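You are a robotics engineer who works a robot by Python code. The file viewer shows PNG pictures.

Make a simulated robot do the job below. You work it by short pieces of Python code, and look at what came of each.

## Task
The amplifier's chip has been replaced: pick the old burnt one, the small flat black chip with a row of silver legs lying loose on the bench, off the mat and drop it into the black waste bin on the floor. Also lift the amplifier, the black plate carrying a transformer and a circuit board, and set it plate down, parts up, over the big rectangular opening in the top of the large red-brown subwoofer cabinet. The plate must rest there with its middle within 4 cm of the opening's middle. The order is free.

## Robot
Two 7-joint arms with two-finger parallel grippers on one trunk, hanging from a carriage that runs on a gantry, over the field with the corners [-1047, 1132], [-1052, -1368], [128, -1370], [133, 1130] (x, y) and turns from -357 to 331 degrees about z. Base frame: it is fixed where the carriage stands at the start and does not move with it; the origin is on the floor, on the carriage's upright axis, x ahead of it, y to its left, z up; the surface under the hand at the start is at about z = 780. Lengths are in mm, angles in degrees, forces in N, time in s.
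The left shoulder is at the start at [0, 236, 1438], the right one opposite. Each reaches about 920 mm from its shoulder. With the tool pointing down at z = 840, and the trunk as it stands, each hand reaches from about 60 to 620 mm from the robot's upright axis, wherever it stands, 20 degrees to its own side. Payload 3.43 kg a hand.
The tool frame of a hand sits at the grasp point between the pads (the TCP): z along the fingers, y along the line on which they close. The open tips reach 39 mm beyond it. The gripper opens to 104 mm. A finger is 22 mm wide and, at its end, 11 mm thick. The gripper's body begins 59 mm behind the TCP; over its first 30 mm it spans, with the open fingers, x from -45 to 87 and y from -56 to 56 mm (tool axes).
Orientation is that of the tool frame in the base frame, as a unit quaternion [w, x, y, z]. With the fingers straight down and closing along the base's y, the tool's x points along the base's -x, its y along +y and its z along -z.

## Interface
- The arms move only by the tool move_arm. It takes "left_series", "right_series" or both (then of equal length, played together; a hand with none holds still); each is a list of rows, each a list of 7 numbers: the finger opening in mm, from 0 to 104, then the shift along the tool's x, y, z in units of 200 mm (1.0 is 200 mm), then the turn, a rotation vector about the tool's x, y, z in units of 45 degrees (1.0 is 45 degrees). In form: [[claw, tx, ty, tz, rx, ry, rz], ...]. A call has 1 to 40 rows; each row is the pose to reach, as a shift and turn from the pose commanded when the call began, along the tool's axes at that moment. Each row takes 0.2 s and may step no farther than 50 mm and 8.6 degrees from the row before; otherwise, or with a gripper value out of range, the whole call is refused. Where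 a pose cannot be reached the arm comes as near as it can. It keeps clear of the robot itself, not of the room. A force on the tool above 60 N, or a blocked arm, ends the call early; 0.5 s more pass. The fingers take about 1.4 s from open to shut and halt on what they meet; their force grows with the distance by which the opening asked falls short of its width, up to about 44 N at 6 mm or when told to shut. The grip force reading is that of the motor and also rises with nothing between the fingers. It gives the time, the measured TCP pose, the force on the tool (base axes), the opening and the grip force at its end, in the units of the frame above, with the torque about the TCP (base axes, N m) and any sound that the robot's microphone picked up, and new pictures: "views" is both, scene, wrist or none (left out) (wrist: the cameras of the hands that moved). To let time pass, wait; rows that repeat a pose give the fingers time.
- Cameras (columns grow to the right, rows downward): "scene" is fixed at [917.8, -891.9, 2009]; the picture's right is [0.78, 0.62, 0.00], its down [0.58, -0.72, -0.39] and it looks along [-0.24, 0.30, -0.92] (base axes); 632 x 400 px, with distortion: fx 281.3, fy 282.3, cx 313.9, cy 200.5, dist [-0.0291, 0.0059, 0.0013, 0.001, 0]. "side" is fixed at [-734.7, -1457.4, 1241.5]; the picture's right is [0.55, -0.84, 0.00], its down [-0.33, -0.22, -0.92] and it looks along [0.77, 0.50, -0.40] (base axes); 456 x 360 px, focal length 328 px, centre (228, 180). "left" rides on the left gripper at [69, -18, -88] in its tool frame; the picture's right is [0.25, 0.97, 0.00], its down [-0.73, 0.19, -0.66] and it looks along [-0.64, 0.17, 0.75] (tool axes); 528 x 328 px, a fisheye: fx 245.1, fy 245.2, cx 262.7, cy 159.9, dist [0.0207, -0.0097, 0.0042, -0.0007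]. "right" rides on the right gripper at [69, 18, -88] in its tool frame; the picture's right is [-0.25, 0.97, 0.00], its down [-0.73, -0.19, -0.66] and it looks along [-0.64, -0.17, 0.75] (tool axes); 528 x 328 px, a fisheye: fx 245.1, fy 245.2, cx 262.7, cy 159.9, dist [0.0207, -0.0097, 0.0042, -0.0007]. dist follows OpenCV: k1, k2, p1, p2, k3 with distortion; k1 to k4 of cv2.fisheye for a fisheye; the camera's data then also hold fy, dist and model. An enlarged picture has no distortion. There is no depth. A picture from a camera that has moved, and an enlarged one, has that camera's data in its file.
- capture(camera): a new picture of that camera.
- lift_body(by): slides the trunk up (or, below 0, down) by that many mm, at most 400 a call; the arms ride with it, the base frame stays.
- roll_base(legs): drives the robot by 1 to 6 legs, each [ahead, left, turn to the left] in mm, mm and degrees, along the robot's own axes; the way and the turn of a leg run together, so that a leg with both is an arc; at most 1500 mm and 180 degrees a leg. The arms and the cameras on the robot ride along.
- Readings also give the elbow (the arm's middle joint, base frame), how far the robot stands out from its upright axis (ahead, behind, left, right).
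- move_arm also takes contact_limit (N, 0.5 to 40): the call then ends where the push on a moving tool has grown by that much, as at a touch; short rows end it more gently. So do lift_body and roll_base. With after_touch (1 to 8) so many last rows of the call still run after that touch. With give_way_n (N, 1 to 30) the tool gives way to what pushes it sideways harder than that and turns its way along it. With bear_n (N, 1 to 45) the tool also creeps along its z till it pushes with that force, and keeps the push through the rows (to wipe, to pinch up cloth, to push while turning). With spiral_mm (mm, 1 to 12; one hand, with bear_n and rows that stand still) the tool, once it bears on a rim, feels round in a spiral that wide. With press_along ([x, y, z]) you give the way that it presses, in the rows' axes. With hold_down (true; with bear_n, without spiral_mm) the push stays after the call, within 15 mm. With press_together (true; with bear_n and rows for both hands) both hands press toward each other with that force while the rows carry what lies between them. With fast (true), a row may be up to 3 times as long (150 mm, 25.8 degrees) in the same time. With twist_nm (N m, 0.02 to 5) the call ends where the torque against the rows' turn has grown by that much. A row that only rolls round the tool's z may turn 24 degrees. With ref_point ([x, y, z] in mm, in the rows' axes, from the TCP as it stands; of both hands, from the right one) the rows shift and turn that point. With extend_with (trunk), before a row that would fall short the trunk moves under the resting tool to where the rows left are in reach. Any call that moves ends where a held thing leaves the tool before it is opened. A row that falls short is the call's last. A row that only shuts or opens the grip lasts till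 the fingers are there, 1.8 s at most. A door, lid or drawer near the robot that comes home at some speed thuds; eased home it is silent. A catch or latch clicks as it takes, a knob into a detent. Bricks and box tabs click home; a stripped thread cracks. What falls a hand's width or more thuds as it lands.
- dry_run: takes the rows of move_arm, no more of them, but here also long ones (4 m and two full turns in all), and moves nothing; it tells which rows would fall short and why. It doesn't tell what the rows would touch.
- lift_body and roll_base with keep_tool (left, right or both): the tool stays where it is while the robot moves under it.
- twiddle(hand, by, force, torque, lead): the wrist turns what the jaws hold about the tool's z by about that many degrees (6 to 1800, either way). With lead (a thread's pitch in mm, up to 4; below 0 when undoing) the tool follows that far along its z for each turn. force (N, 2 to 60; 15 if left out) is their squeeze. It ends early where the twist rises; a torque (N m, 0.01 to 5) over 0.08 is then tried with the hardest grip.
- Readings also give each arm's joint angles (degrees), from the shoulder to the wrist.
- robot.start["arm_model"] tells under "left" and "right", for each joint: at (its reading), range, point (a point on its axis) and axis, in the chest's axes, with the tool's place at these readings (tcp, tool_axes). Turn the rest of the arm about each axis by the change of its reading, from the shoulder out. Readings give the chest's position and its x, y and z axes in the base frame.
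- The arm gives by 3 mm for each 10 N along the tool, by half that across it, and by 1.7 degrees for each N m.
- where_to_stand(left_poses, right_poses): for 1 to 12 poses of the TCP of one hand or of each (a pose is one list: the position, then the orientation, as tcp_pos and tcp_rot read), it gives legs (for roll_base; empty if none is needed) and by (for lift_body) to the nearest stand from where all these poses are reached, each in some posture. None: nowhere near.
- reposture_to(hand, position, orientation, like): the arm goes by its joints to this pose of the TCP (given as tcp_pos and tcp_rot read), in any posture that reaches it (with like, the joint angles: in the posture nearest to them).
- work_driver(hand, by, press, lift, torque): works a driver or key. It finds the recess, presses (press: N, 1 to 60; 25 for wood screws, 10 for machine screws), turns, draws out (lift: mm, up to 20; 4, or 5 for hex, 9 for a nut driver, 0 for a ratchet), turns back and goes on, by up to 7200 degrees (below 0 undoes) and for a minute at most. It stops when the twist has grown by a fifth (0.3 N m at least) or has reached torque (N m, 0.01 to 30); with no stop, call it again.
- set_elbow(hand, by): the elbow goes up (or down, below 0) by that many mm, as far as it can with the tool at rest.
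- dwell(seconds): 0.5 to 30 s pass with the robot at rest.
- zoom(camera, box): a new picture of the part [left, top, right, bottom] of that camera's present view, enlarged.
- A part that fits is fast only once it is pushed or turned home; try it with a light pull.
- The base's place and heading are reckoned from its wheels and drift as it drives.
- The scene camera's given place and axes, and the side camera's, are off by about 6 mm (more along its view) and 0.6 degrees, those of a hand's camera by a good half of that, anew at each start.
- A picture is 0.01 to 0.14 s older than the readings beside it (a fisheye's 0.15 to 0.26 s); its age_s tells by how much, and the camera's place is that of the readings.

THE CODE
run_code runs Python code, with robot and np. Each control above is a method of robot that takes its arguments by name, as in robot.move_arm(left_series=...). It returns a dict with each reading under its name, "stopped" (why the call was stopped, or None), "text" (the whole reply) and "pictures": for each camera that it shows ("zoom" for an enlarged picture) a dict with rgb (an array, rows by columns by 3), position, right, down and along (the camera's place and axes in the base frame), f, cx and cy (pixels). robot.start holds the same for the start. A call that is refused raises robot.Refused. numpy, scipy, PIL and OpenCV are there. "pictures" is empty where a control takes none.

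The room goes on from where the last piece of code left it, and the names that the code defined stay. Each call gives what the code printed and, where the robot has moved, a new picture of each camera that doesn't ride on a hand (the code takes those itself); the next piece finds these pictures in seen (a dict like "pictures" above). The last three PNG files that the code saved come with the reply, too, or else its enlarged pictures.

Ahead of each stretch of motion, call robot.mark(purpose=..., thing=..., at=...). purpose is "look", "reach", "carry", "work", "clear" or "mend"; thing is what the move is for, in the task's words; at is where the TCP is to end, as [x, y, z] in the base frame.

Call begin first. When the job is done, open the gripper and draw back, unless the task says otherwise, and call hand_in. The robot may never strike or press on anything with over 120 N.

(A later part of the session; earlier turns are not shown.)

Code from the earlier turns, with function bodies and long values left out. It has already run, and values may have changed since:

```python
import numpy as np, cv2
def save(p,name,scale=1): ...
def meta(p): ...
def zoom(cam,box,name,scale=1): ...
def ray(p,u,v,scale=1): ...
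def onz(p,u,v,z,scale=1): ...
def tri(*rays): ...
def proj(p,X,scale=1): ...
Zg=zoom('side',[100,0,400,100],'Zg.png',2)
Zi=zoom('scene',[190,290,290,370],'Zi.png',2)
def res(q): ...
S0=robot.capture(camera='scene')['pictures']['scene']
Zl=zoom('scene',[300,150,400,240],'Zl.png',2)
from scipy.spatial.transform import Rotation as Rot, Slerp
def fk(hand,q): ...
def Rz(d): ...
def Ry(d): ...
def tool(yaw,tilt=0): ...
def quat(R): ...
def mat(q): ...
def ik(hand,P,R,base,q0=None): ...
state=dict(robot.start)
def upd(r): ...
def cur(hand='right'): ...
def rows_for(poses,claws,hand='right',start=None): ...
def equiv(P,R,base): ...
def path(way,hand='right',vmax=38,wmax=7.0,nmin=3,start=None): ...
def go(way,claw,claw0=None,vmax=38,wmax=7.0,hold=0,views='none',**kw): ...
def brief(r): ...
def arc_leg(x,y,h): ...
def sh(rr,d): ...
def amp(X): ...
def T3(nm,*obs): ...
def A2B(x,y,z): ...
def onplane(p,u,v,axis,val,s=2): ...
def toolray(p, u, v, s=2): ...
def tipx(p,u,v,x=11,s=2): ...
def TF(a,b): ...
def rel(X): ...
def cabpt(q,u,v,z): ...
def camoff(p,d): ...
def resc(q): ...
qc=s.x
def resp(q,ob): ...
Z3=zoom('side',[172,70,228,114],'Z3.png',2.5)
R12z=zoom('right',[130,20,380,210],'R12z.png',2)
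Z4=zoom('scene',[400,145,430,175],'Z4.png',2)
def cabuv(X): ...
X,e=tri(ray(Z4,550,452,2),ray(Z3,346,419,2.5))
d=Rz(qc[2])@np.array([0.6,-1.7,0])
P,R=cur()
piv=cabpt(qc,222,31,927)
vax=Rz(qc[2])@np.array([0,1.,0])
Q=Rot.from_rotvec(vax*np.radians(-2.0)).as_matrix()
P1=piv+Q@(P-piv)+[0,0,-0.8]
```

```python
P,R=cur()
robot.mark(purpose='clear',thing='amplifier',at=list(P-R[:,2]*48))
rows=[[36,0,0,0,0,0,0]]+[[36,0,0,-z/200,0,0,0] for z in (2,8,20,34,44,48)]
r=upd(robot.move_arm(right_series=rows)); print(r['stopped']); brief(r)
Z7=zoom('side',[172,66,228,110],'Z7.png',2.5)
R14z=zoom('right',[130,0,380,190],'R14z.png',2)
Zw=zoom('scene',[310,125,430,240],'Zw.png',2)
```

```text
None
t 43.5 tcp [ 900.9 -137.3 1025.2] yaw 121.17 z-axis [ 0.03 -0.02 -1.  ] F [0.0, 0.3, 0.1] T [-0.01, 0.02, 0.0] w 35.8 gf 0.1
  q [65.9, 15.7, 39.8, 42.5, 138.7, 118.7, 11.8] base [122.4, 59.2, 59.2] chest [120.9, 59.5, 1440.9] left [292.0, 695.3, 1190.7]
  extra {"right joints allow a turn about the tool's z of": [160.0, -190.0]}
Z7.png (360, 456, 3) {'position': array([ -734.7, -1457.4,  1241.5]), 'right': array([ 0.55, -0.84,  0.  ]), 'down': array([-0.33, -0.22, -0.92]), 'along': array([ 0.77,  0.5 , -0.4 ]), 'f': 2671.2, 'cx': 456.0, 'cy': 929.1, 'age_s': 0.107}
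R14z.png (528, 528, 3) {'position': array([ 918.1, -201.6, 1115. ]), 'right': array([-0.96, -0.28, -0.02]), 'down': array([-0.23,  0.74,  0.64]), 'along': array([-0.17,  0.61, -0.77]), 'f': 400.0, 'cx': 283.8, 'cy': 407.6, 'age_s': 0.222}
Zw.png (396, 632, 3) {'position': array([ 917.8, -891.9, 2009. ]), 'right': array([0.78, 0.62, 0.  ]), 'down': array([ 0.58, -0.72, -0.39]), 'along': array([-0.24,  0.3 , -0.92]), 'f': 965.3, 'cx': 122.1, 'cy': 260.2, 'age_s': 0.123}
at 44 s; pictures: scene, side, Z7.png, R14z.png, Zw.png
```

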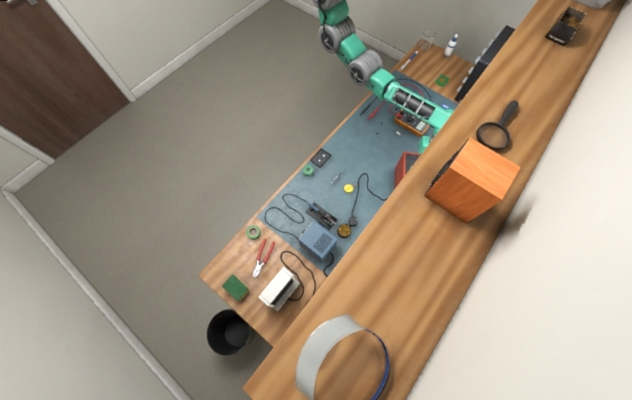

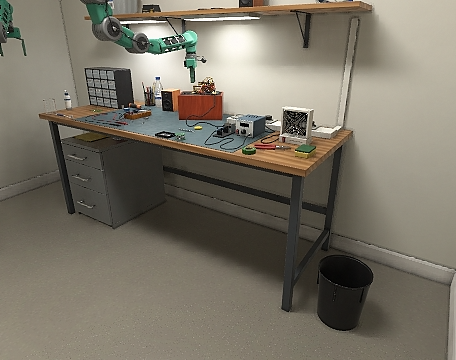

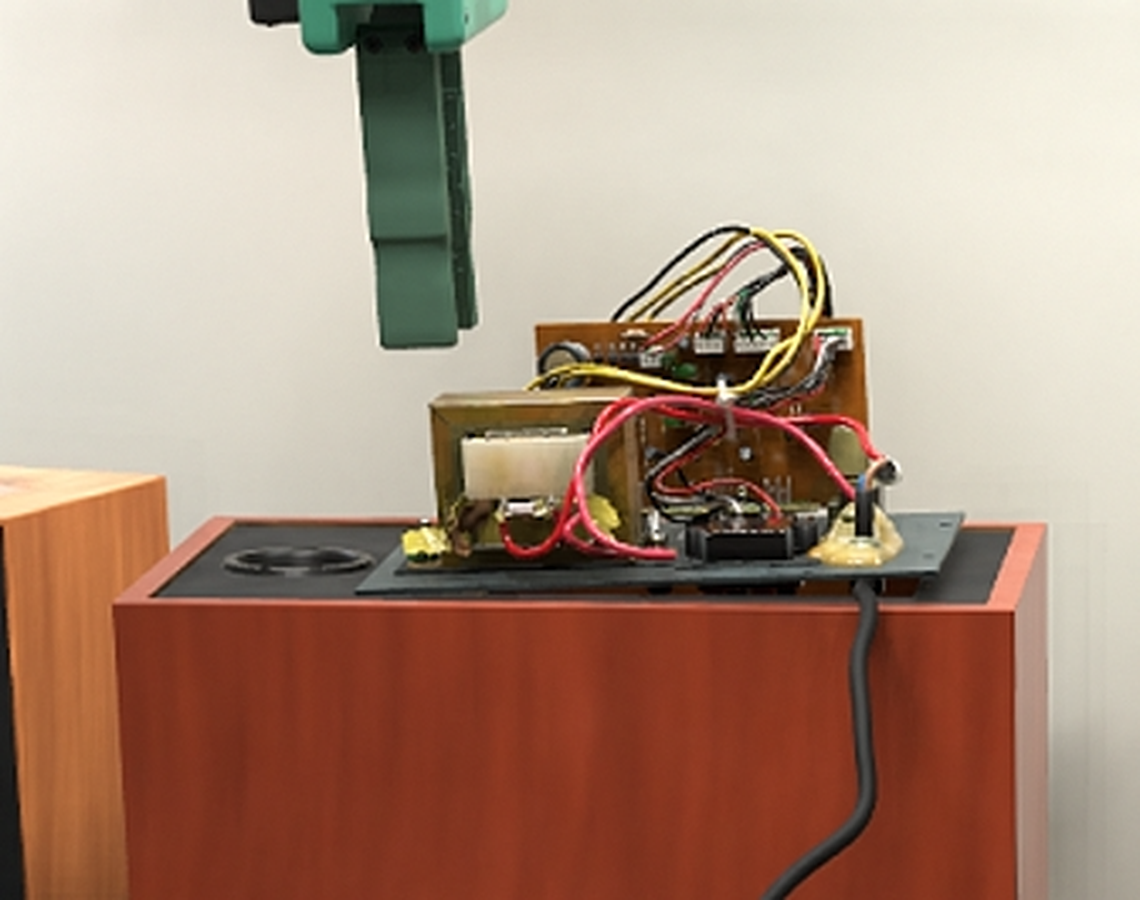

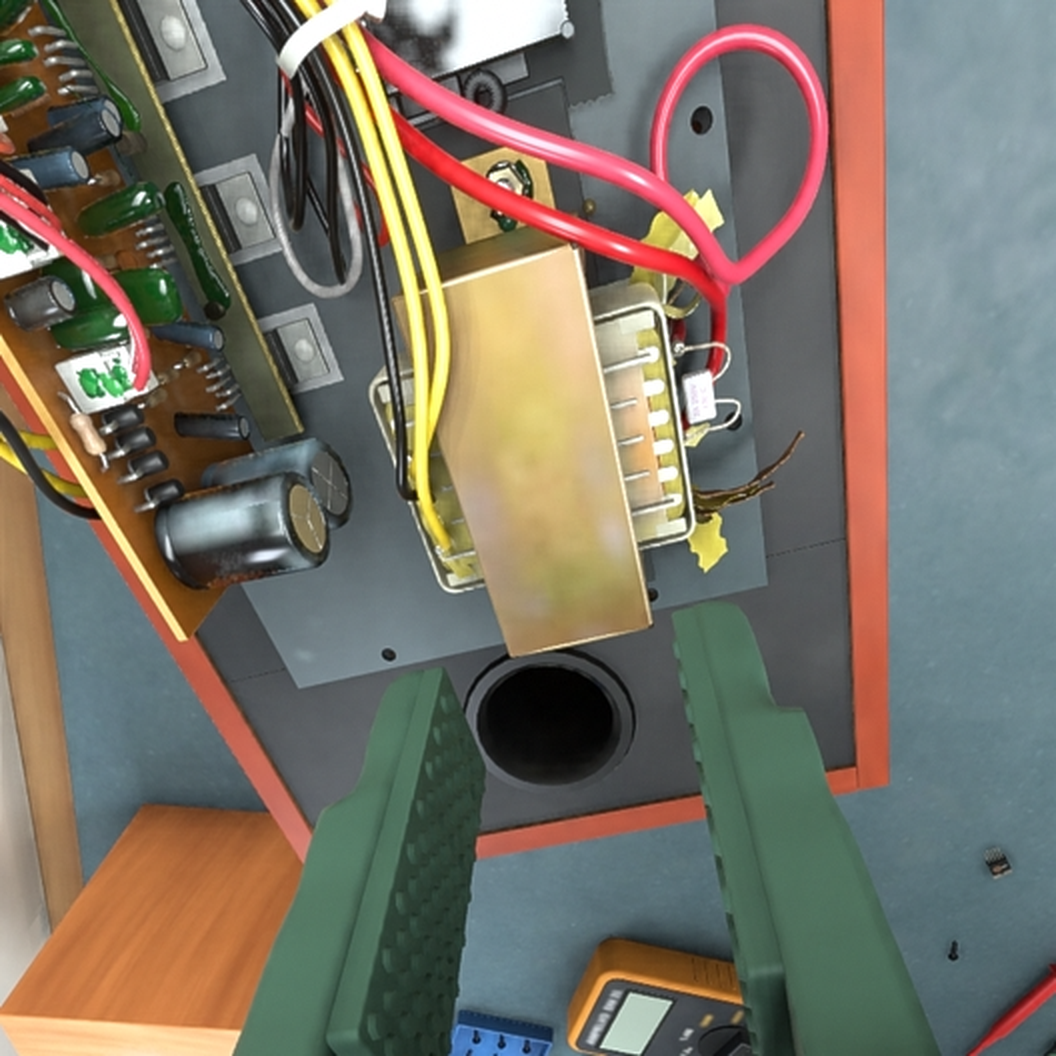

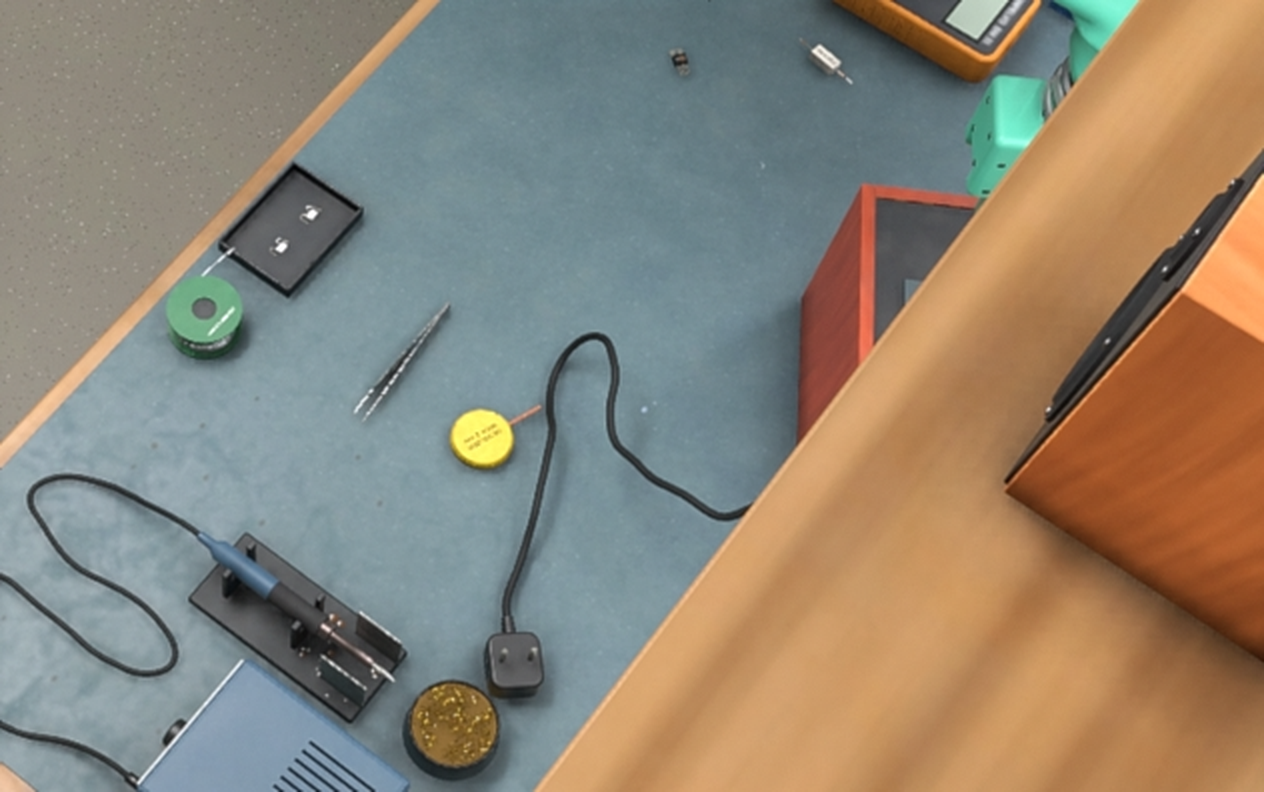

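```python
CH=np.array([613.5,20.4,846.])
way=[((835,-92,1030),tool(124)),((720,-30,985),tool(132)),((632,11,900),tool(140)),(CH,tool(141))]
print(robot.dry_run(right_series=rows_for(way+[(CH-[0,0,42],tool(141))],24))['text'])
robot.mark(purpose='reach',thing='burnt chip',at=[613.5,20.4,807])
r=go(way,24,claw0=36,vmax=36)
R15z=zoom('right',[215,40,315,160],'R15z.png',2)
Z8=zoom('scene',[362,118,392,146],'Z8.png',2)
Z9=zoom('side',[135,95,175,127],'Z9.png',2.5)
```

```text
every row is in reach
rows 13 stopped None
t 47.0 tcp [614.4  22.6 847.4] yaw 140.85 z-axis [-0.  0. -1.] F [-0.7, 0.5, -0.7] T [-0.03, 0.02, 0.01] w 23.8 gf 0.1
  q [42.9, -38.1, 37.0, 83.1, 150.1, 98.4, 25.3] base [122.5, 59.2, 59.2] chest [120.9, 59.4, 1440.9] left [292.1, 695.2, 1190.7]
  extra {"right joints allow a turn about the tool's z of": [140.0, -200.0]}
R15z.png (528, 528, 3) {'position': array([654.3, -35.7, 934.6]), 'right': array([-0.81, -0.59, -0.  ]), 'down': array([-0.45,  0.61,  0.66]), 'along': array([-0.39,  0.53, -0.75]), 'f': 981.0, 'cx': 253.4, 'cy': 527.3, 'age_s': 0.223}
Z8.png (396, 632, 3) {'position': array([ 917.8, -891.9, 2009. ]), 'right': array([0.78, 0.62, 0.  ]), 'down': array([ 0.58, -0.72, -0.39]), 'along': array([-0.24,  0.3 , -0.92]), 'f': 3944.7, 'cx': -572.3, 'cy': 1159.0, 'age_s': 0.124}
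Z9.png (360, 456, 3) {'position': array([ -734.7, -1457.4,  1241.5]), 'right': array([ 0.55, -0.84,  0.  ]), 'down': array([-0.33, -0.22, -0.92]), 'along': array([ 0.77,  0.5 , -0.4 ]), 'f': 3690.4, 'cx': 1049.2, 'cy': 956.2, 'age_s': 0.108}
at 47 s; pictures: scene, side, R15z.png, Z8.png, Z9.png
```

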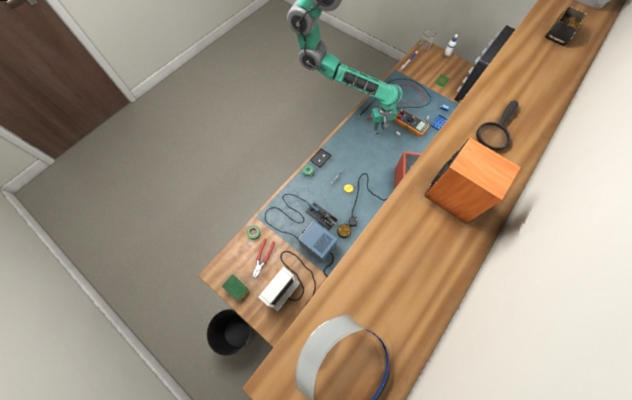

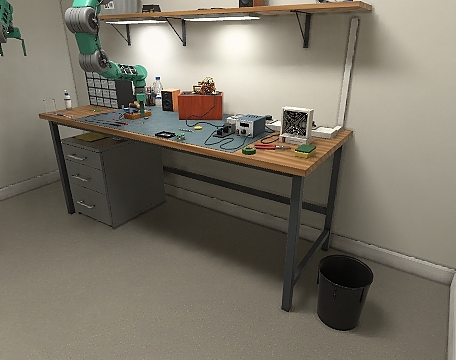

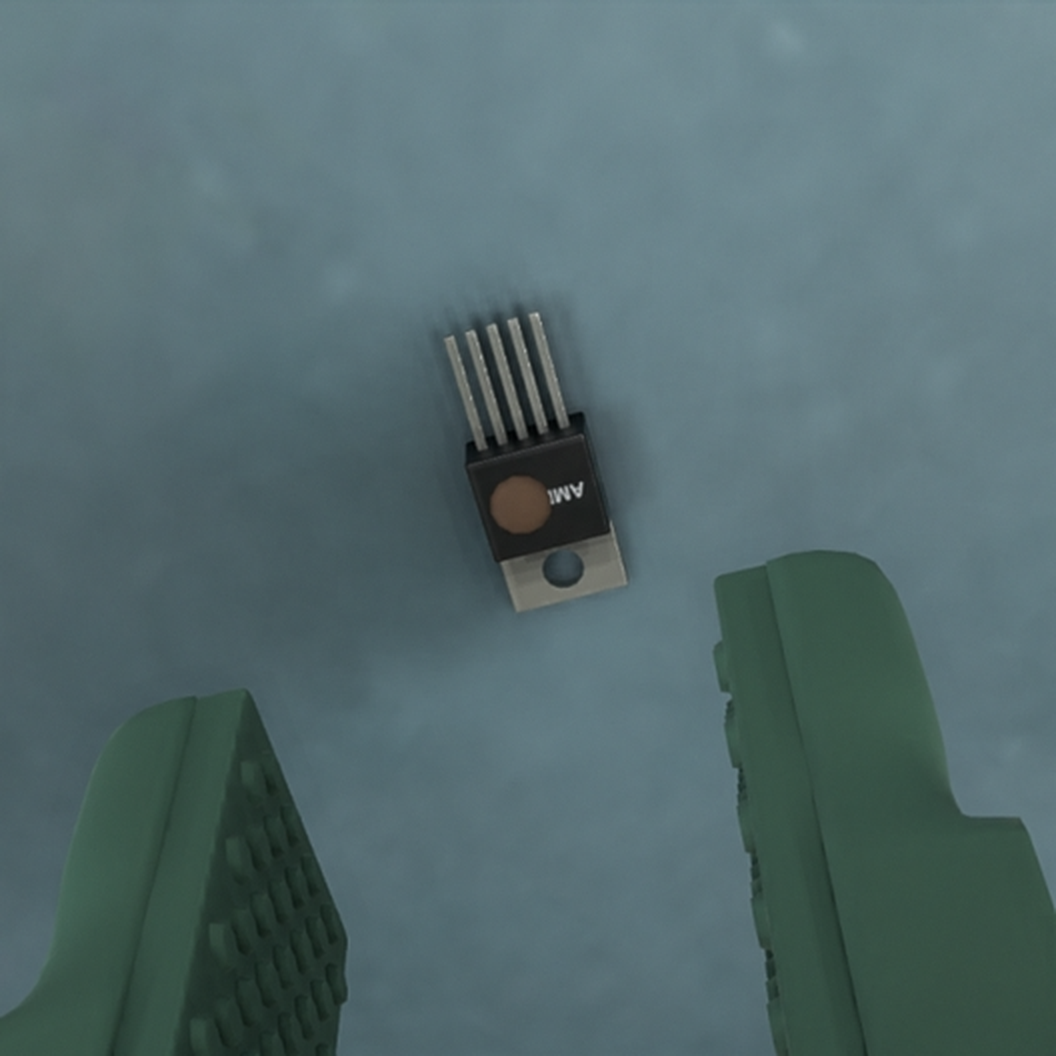

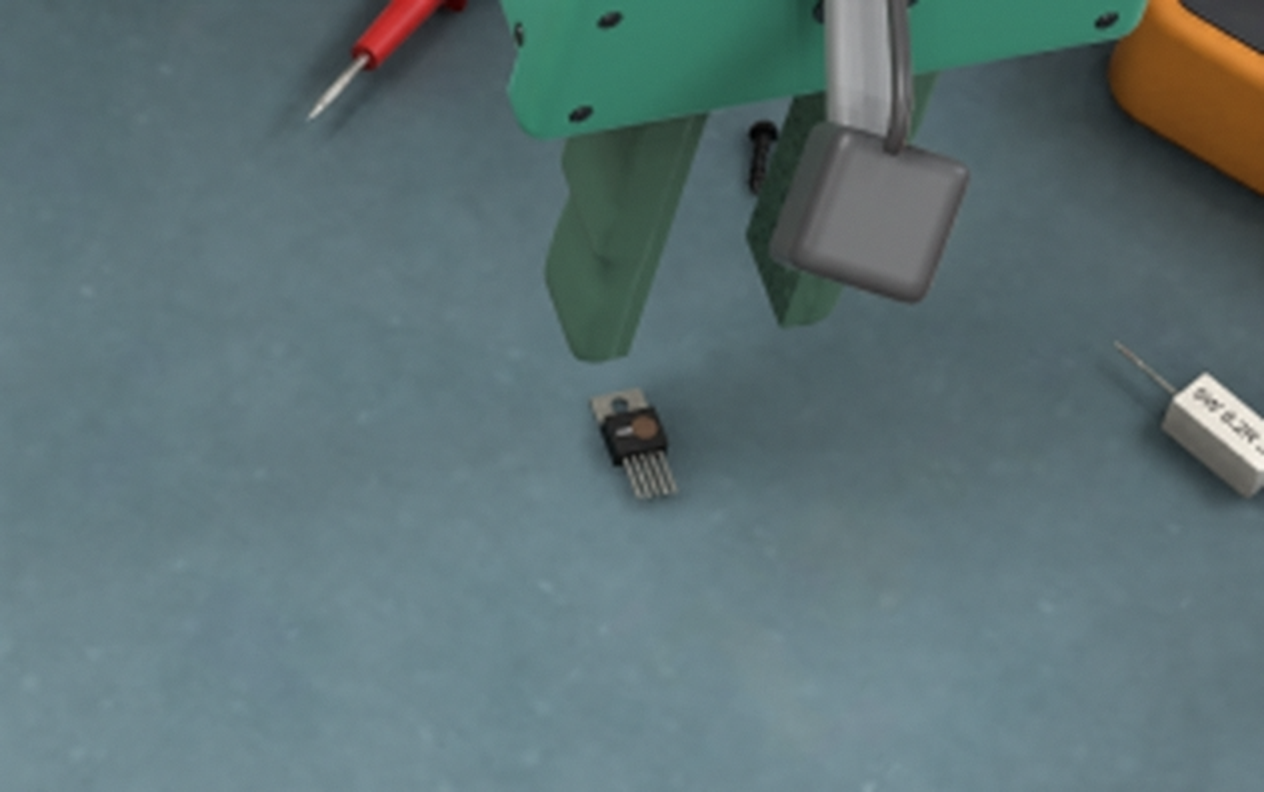

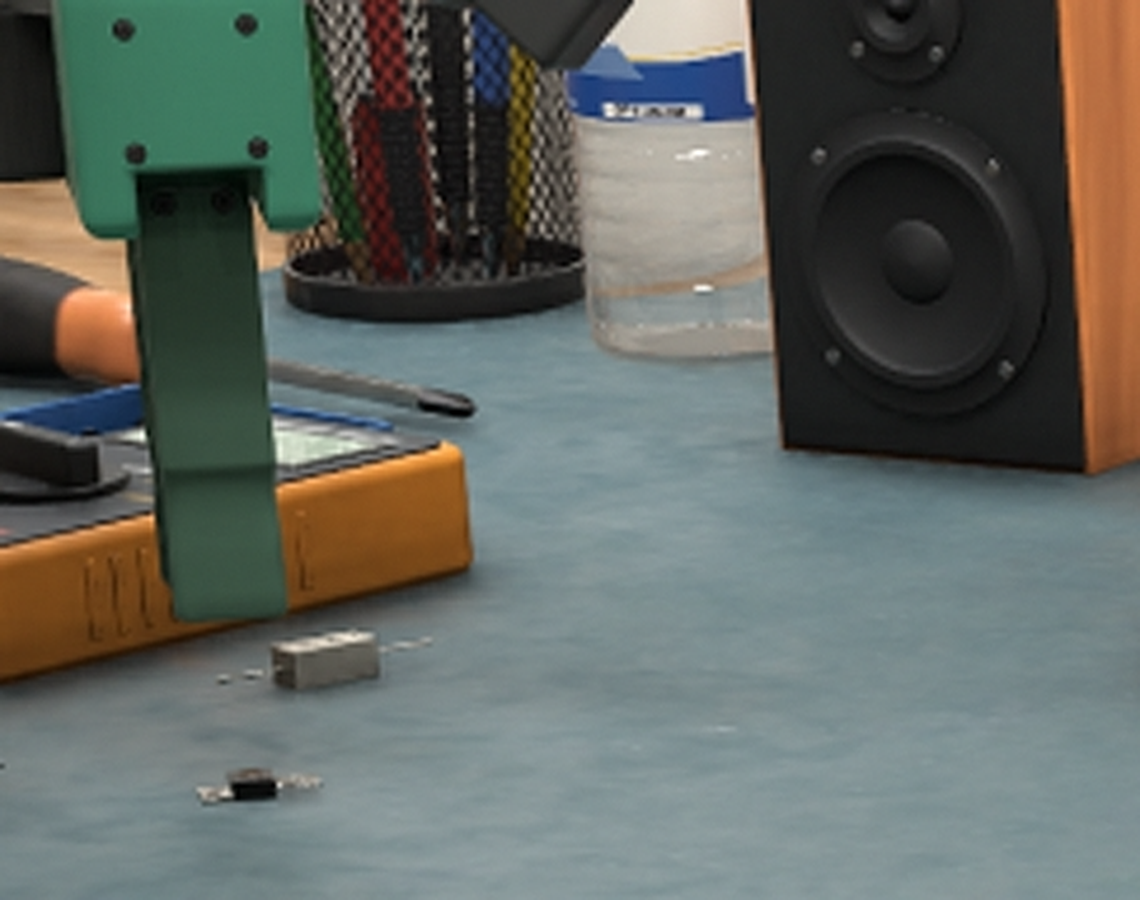

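```python
P,R=cur()
b,e=tri(ray(Z8,636,428,2),ray(Z9,253,775,2.5)); print('chip top',b,e)
f1,e=tri(ray(Z8,628,355,2),ray(Z9,286,609,2.5)); print('tip',f1,e, 'rel chip (tool axes)',R.T@(f1-b))
f2=onz(Z8,783,326,f1[2],2); f3=onz(Z8,746,236,f1[2],2); print(R.T@(f2-b),R.T@(f3-b))
for z in (780,785):
    c=[onz(R15z,u,v,z,2) for u,v in [(467,464),(582,432),(609,532),(498,561)]]
    print(z,[R.T@(x-P) for x in c],R.T@(np.mean(c,0)-P))
    a=onz(R15z,491,325,z-2,2); t=onz(R15z,572,597,z-3,2); print(np.degrees(np.arctan2(*(t-a)[[1,0]])), np.degrees(np.arctan2(*(c[1]-c[0])[[1,0]]))%180+90)
print(tipx(R15z,246,689),tipx(R15z,716,576),tipx(R15z,347,940,-11))
```

```text
chip top [614.23  23.52 779.24] [0.27538662004807757, 0.2753866200480457]
tip [613.54   7.84 816.88] [0.47788333112020087, 0.47788333111991654] rel chip (tool axes) [  9.26  12.55 -37.68]
[  8.5  -17.38 -37.64] [-12.25 -16.83 -37.59]
780 [array([ 0.77, -1.17, 67.4 ]), array([ 1.06,  8.68, 67.39]), array([-8.12,  8.88, 67.41]), array([-8.34, -0.93, 67.42])] [-3.66  3.87 67.4 ]
142.20532169788135 142.50874999234338
785 [array([ 2.93, -0.49, 62.39]), array([ 3.21,  9.04, 62.38]), array([-5.67,  9.24, 62.4 ]), array([-5.89, -0.25, 62.42])] [-1.35  4.38 62.4 ]
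142.19691068888596 142.50874999234347
[ 11.   -14.45  21.26] [11.   15.89 21.65] [-11.   -14.86  22.92]
at 47 s; pictures: none, as the robot has not moved
```

```python
P,R=cur()
G2=P+R@np.array([1.0,2.8,0]); G2[2]=P[2]-42.1
robot.mark(purpose='reach',thing='burnt chip',at=list(G2))
r=go([(G2+[0,0,22],tool(142.3)),(G2+[0,0,9],tool(142.3))],24,vmax=16)
P,R=cur()
r=go([(np.array([G2[0],G2[1],G2[2]-3]),tool(142.3))],24,vmax=2.5,contact_limit=3)
R16z=zoom('right',[215,75,315,175],'R16z.png',2)
Z9=zoom('side',[135,105,165,129],'Z9.png',2)
```

```text
rows 4 stopped None
t 48.3 tcp [613.6  20.1 813.6] yaw 142.55 z-axis [ 0.   -0.01 -1.  ] F [0.9, 0.0, -0.7] T [-0.02, 0.03, 0.04] w 24.1 gf 0.1
  q [43.1, -34.9, 33.7, 78.8, 152.1, 92.7, 26.0] base [122.5, 59.2, 59.2] chest [120.9, 59.4, 1440.9] left [292.1, 695.2, 1190.7]
  extra {"right joints allow a turn about the tool's z of": [140.0, -200.0]}
rows 7 stopped stopped in row 7 (right hand): the force on the tool changed by as much as was asked; the commanded pose now lies on the row's line, as far along as the tool got
t 50.3 tcp [613.7  19.9 805.8] yaw 141.97 z-axis [-0.01  0.   -1.  ] F [-0.2, 0.2, 0.7] T [0.0, 0.03, -0.02] w 24.1 gf 0.0
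  q [43.3, -33.7, 32.8, 77.3, 153.1, 91.4, 26.7] base [122.5, 59.2, 59.2] chest [121.7, 58.4, 1441.9] left [292.1, 695.2, 1190.7]
  extra {"right joints allow a turn about the tool's z of": [140.0, -200.0], 'stopped in row 7 (right hand)': "the force on the tool changed by as much as was asked; the commanded pose now lies on the row's line, as far along as the tool got"}
R16z.png (528, 528, 3) {'position': array([656.7, -36.5, 891. ]), 'right': array([-0.8 , -0.61,  0.  ]), 'down': array([-0.46,  0.6 ,  0.66]), 'along': array([-0.4 ,  0.52, -0.75]), 'f': 1226.6, 'cx': 251.4, 'cy': 449.6, 'age_s': 0.224}
Z9.png (360, 456, 3) {'position': array([ -734.7, -1457.4,  1241.5]), 'right': array([ 0.55, -0.84,  0.  ]), 'down': array([-0.33, -0.22, -0.92]), 'along': array([ 0.77,  0.5 , -0.4 ]), 'f': 4920.6, 'cx': 1398.0, 'cy': 1125.0, 'age_s': 0.109}
at 50 s; pictures: scene, side, R16z.png, Z9.png
```

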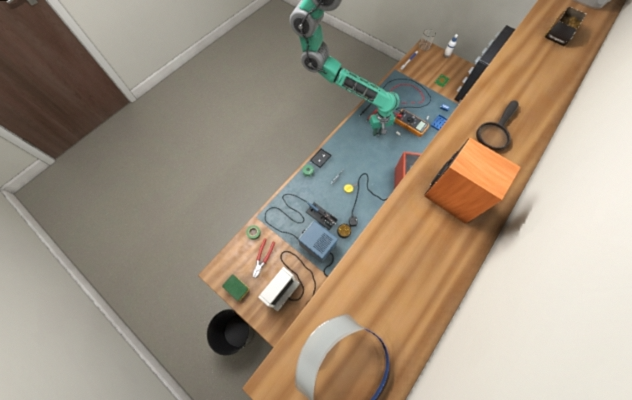

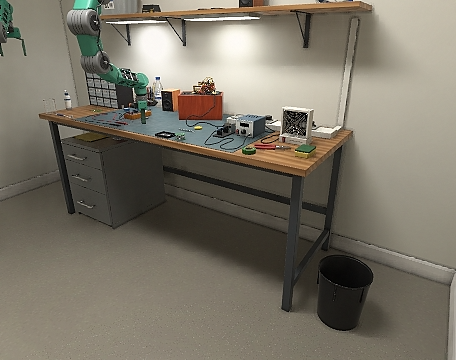

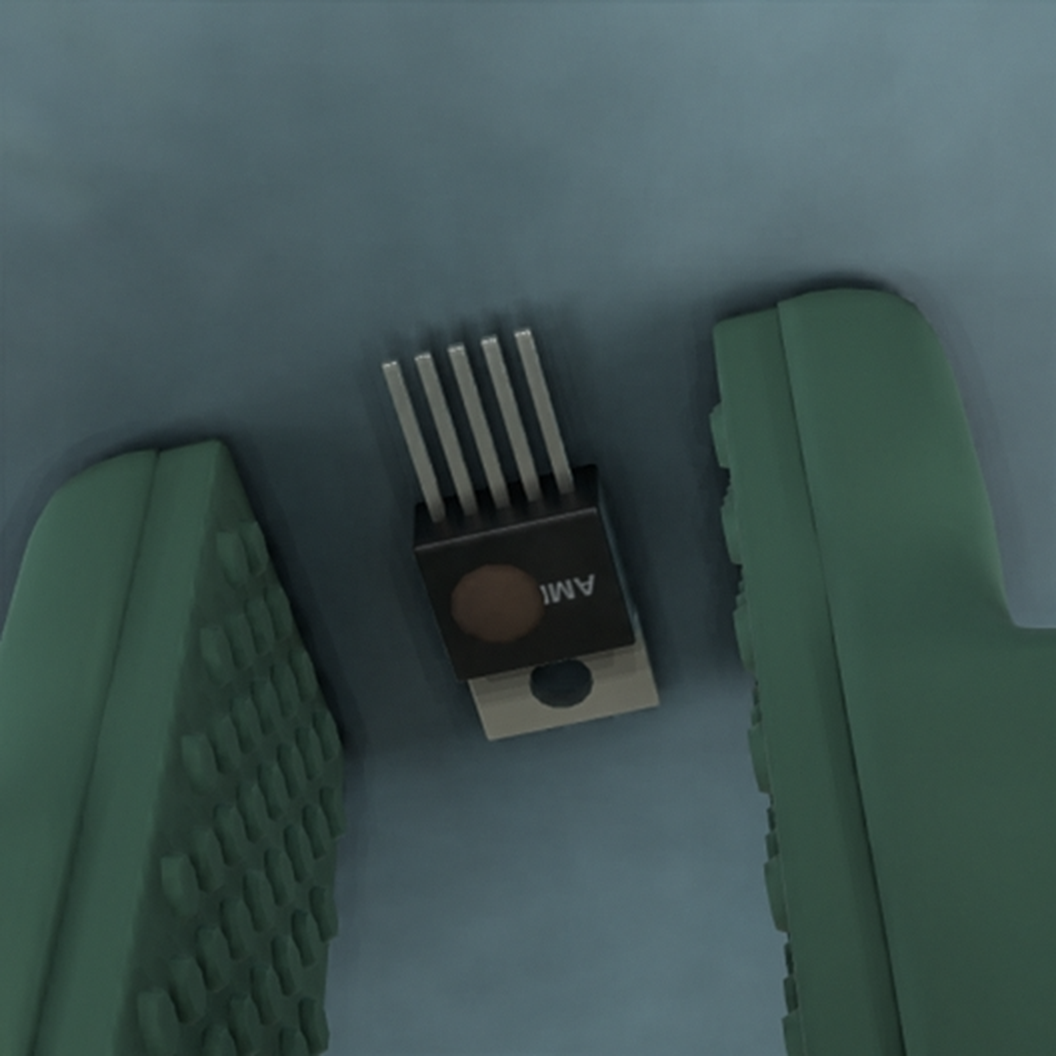

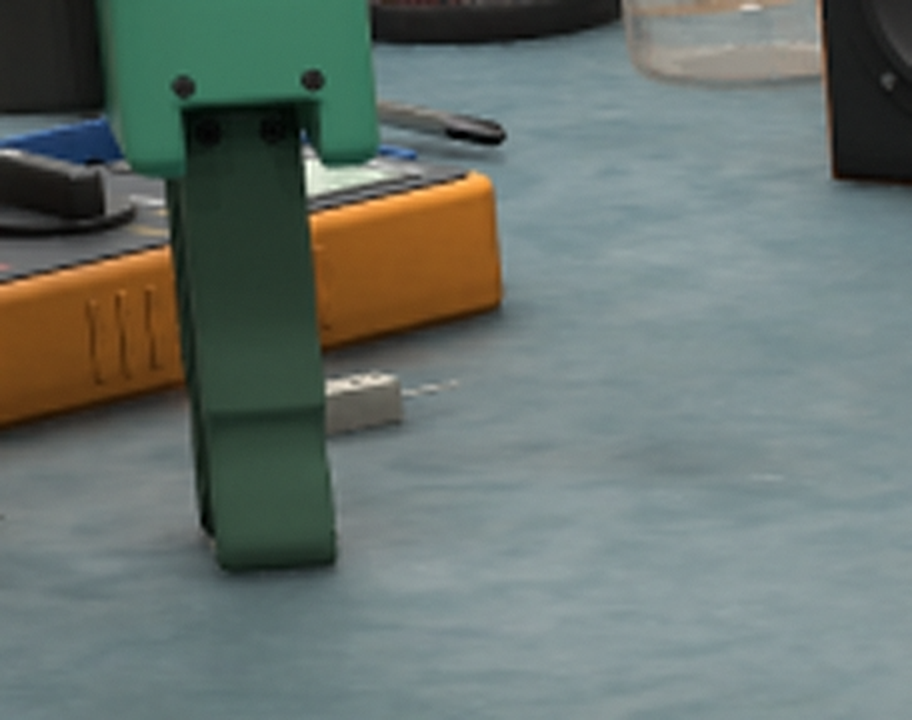

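```python
r=upd(robot.move_arm(right_series=[[4,0,0,0,0,0,0]])); brief(r)
R17z=zoom('right',[215,75,315,175],'R17z.png',1.5)
if 6<r['right_grip_width']<12:
    P,R=cur()
    robot.mark(purpose='carry',thing='burnt chip',at=list(P+[0,0,40]))
    r=go([(P+[0,0,40],R)],4,vmax=16)
    R18z=zoom('right',[215,75,315,175],'R18z.png',1.5)
    Z9=zoom('side',[135,100,165,124],'Z9.png',2)
```

```text
t 51.6 tcp [613.6  19.8 805.7] yaw 141.97 z-axis [-0.01  0.   -1.  ] F [-0.8, -0.2, -0.3] T [-0.02, -0.05, 0.02] w 9.8 gf 37.6
  q [43.3, -33.7, 32.8, 77.3, 153.1, 91.4, 26.7] base [122.5, 59.2, 59.2] chest [121.7, 58.4, 1441.9] left [292.1, 695.2, 1190.7]
  extra {'left_mean force': [-0.03, 0.15, -0.01], 'right_mean force': [0.01, 0.04, -0.22], "right joints allow a turn about the tool's z of": [140.0, -200.0]}
R17z.png (528, 528, 3) {'position': array([656.6, -36.5, 890.9]), 'right': array([-0.8 , -0.61,  0.  ]), 'down': array([-0.46,  0.6 ,  0.66]), 'along': array([-0.4 ,  0.52, -0.75]), 'f': 1226.6, 'cx': 251.4, 'cy': 449.6, 'age_s': 0.206}
rows 4 stopped None
t 52.8 tcp [614.   20.5 844.9] yaw 141.93 z-axis [-0.01  0.   -1.  ] F [0.2, 0.8, 0.4] T [0.0, 0.03, -0.03] w 9.8 gf 0.2
  q [43.4, -37.7, 36.5, 82.8, 150.2, 98.2, 23.7] base [122.5, 59.2, 59.2] chest [121.7, 58.4, 1441.9] left [292.1, 695.2, 1190.8]
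  extra {"right joints allow a turn about the tool's z of": [150.0, -200.0]}
R18z.png (528, 528, 3) {'position': array([657.8, -37.1, 931.8]), 'right': array([-0.8 , -0.61,  0.  ]), 'down': array([-0.45,  0.6 ,  0.66]), 'along': array([-0.4 ,  0.52, -0.75]), 'f': 1226.6, 'cx': 251.4, 'cy': 449.6, 'age_s': 0.235}
Z9.png (360, 456, 3) {'position': array([ -734.7, -1457.4,  1241.5]), 'right': array([ 0.55, -0.84,  0.  ]), 'down': array([-0.33, -0.22, -0.92]), 'along': array([ 0.77,  0.5 , -0.4 ]), 'f': 4920.6, 'cx': 1398.0, 'cy': 1200.0, 'age_s': 0.12}
at 53 s; pictures: scene, side, R17z.png, R18z.png, Z9.png
```

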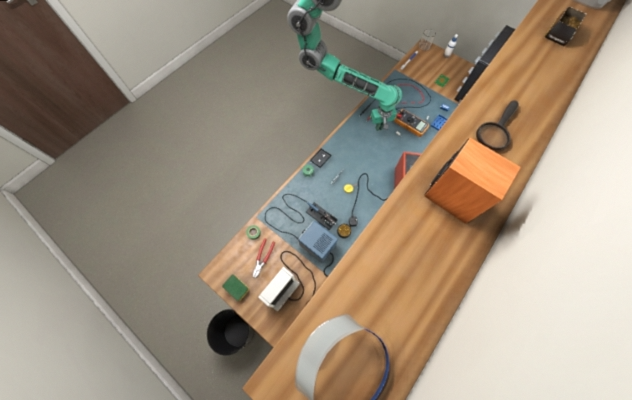

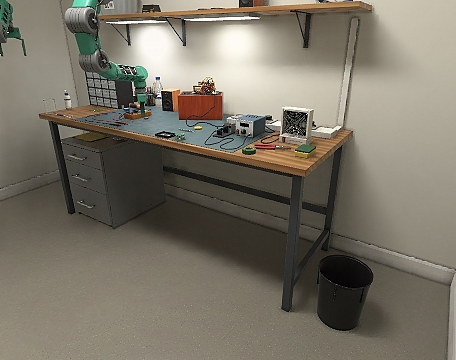

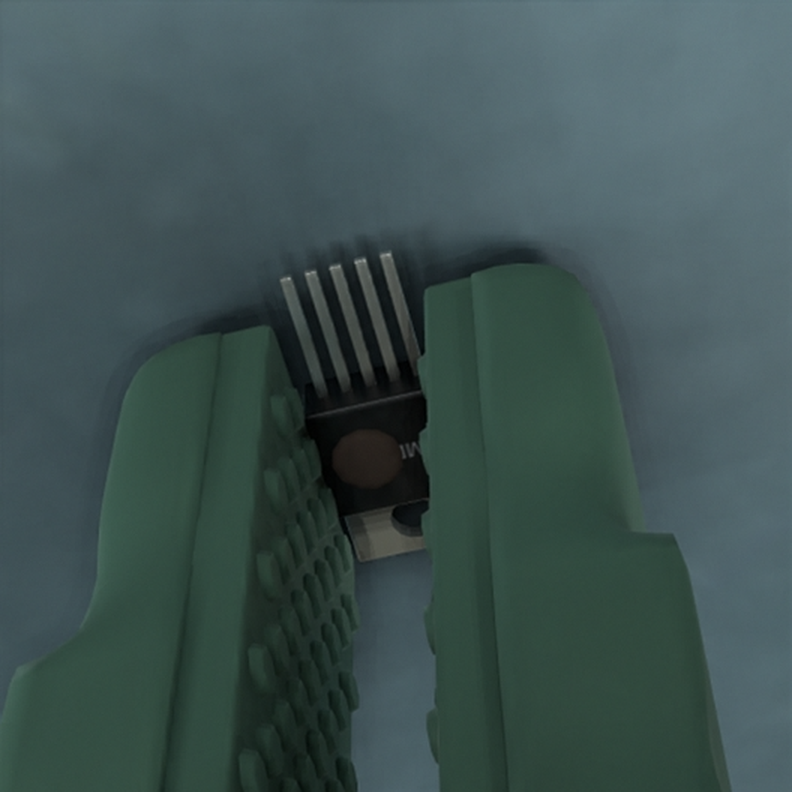

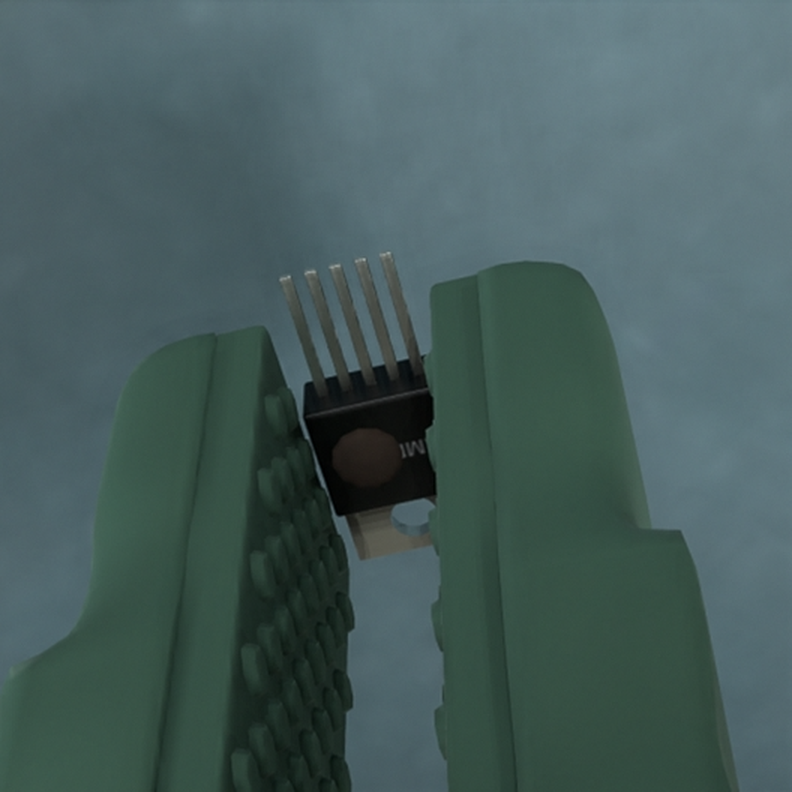

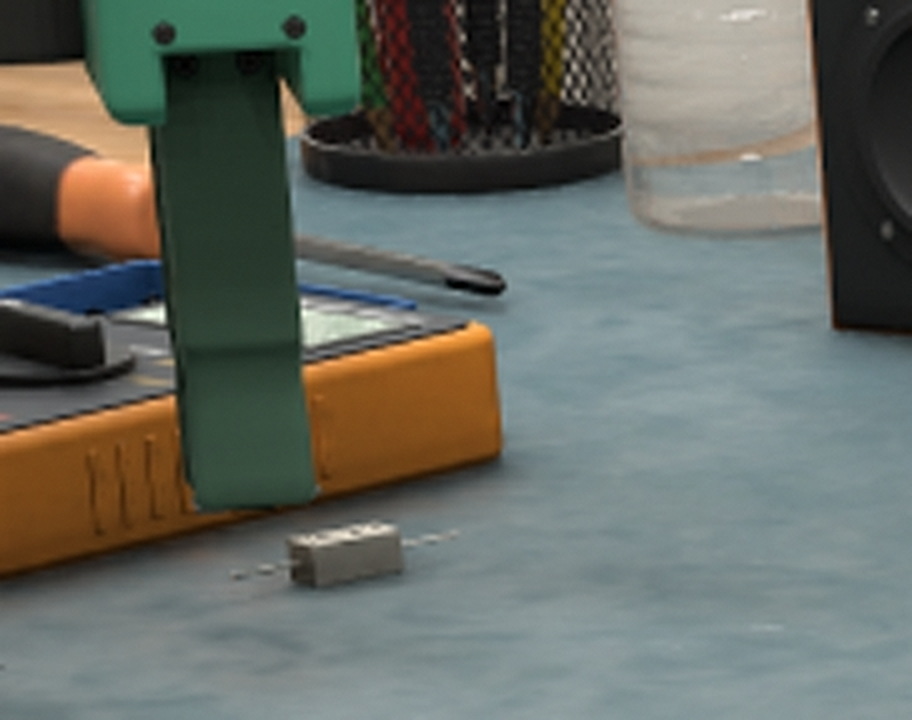

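```python
r=upd(robot.move_arm(right_series=[[0,0,0,0,0,0,0]])); brief(r); print(r['stopped'])
R19z=zoom('right',[215,75,315,175],'R19z.png',1.5)
```

```text
t 53.5 tcp [614.1  20.5 844.7] yaw 141.97 z-axis [-0.01  0.   -1.  ] F [0.3, -0.1, -0.2] T [0.0, 0.02, 0.03] w 9.8 gf 37.1
  q [43.4, -37.6, 36.5, 82.8, 150.2, 98.2, 23.7] base [122.5, 59.2, 59.2] chest [121.7, 58.4, 1442.0] left [292.1, 695.2, 1190.7]
  extra {'left_mean force': [-0.2, 0.27, 0.11], 'right_mean force': [0.0, 0.01, 0.17], "right joints allow a turn about the tool's z of": [150.0, -200.0]}
None
R19z.png (528, 528, 3) {'position': array([657.9, -37.1, 931.6]), 'right': array([-0.8 , -0.61,  0.  ]), 'down': array([-0.45,  0.6 ,  0.66]), 'along': array([-0.4 ,  0.52, -0.75]), 'f': 1226.6, 'cx': 251.4, 'cy': 449.6, 'age_s': 0.218}
at 54 s; pictures: scene, side, R19z.png
```

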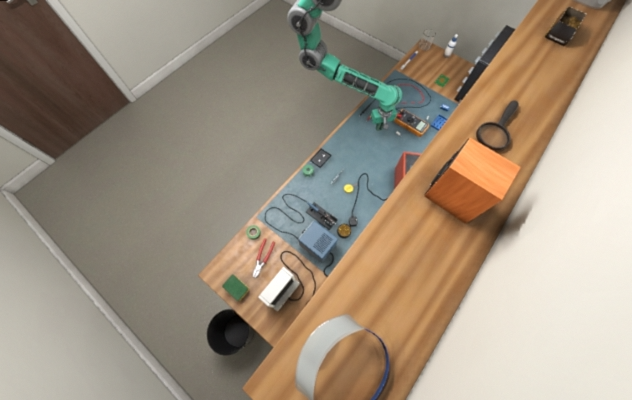

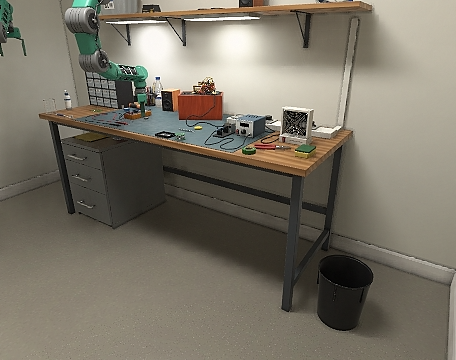

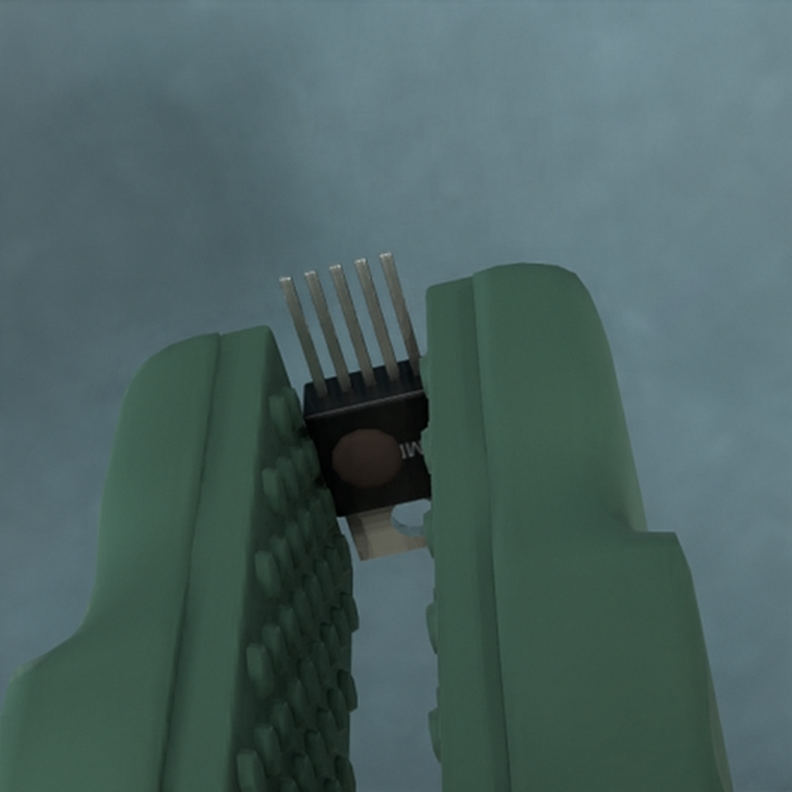

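```python
print('fan',tri(ray(S0,259,298),ray(Zg,640,331,2)), onz(Zi,815,67,940,2))
print('station',tri(ray(Zl,313,624,2),ray(Zg,414,362,2)))
BIN=np.array([577.4,-1246.5,264.])
for bz in (1438,1100,1040,980):
    base=(122,-1125,59.2,bz); q=state['right_joint angles']
    for z in ([950] if bz==1438 else [950-(1438-bz),420,310]):
        q,e=ik('right',[577,-1246,z],tool(142),base,q); el=Rz(59.2)@fk('right',q)[2][3]+[122,-1125,bz]
        print(bz,z,np.round(q),round(e,1),'elbow',el)
P,R=cur()
print(robot.dry_run(right_series=rows_for([((590,-30,930),tool(142)),((577,-62,950),tool(142)),((577,-62,820),tool(142)),((577,-62,710),tool(142))],0))['text'])
```

```text
fan (array([ 719.79, -958.08,  949.  ]), [2.648268238894847, 2.648268238895007]) [ 713.62 -960.12  940.  ]
station (array([ 674.77, -588.57,  865.11]), [0.6349978053130456, 0.6349978053128936])
1438 950 [ 59. -57.  47. 103. 143. 113.   1.] 0.0 elbow [  199.03 -1245.74  1183.6 ]
1100 612 [ 59. -57.  47. 103. 143. 113.   1.] 0.0 elbow [  199.03 -1245.74   845.6 ]
1100 420 [ 59. -38.  30.  77. 157.  81.  15.] 0.0 elbow [  239.99 -1245.78   806.68]
1100 310 [ 59. -19.  17.  55. 164.  61.  21.] 0.0 elbow [  301.59 -1245.82   784.07]
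1040 552 [ 59. -57.  47. 103. 143. 113.   1.] 0.0 elbow [  199.03 -1245.74   785.6 ]
1040 420 [ 59. -45.  35.  86. 153.  91.  11.] 0.0 elbow [  219.89 -1245.76   759.78]
1040 310 [ 59. -30.  24.  68. 160.  73.  18.] 0.0 elbow [  262.97 -1245.8    735.7 ]
980 492 [ 59. -57.  47. 103. 143. 113.   1.] 0.0 elbow [  199.03 -1245.74   725.6 ]
980 420 [ 59. -51.  40.  94. 149. 101.   7.] 0.0 elbow [  206.58 -1245.75   712.04]
980 310 [ 59. -39.  30.  79. 156.  83.  14.] 0.0 elbow [  236.03 -1245.78   688.69]
every row is in reach
at 54 s; pictures: scene, side
```

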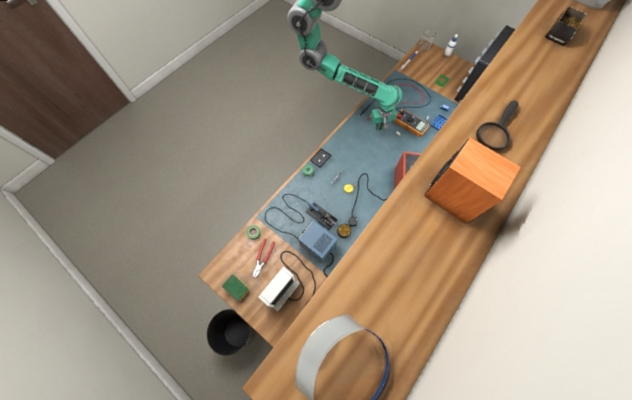

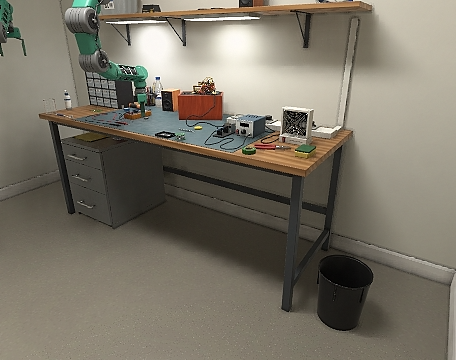

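```python
robot.mark(purpose='carry',thing='burnt chip',at=[577,-1246,315])
r=go([((604,-10,905),tool(142)),((592,-62,930),tool(142))],0,vmax=32)
P,R=cur(); bx,by,bh=state['robot x, y, heading']
if r['right_grip_width']>8:
    leg=arc_leg(bx+BIN[0]-P[0],by+BIN[1]-P[1],bh); print(leg)
    r=upd(robot.roll_base(legs=[leg])); print(r['stopped']); brief(r); print(r['left_elbow'],r['right_elbow'],r['stands out'])
    R20=robot.capture(camera='right')['pictures']['right']; save(R20,'R20.png',2)
```

```text
rows 6 stopped None
t 55.2 tcp [590.  -62.4 930.8] yaw 141.93 z-axis [ 0.01 -0.   -1.  ] F [-0.5, -0.1, 0.3] T [-0.02, 0.02, 0.0] w 9.8 gf 37.7
  q [59.0, -52.2, 44.6, 98.4, 144.2, 110.3, 2.4] base [122.5, 59.2, 59.2] chest [121.7, 58.4, 1441.9] left [292.1, 695.2, 1190.7]
  extra {"right joints allow a turn about the tool's z of": [170.0, -170.0]}
[-1023.5461540529689, -595.4870615919173, 0.0]
None
t 61.3 tcp [  582.5 -1251.    929. ] yaw 142.44 z-axis [ 0.01 -0.   -1.  ] F [-0.2, 0.2, 0.7] T [-0.02, 0.0, -0.04] w 9.8 gf 36.5
  q [58.9, -52.2, 44.6, 98.5, 144.1, 110.3, 2.5] base [113.2, -1137.0, 59.5] chest [111.5, -1134.1, 1440.6] left [277.5, -497.2, 1191.1]
[72.9, -785.0, 1270.4] [206.1, -1256.6, 1176.5] [696.0, 148.0, 313.0, 557.0]
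at 61 s; pictures: scene, side, R20.png
```

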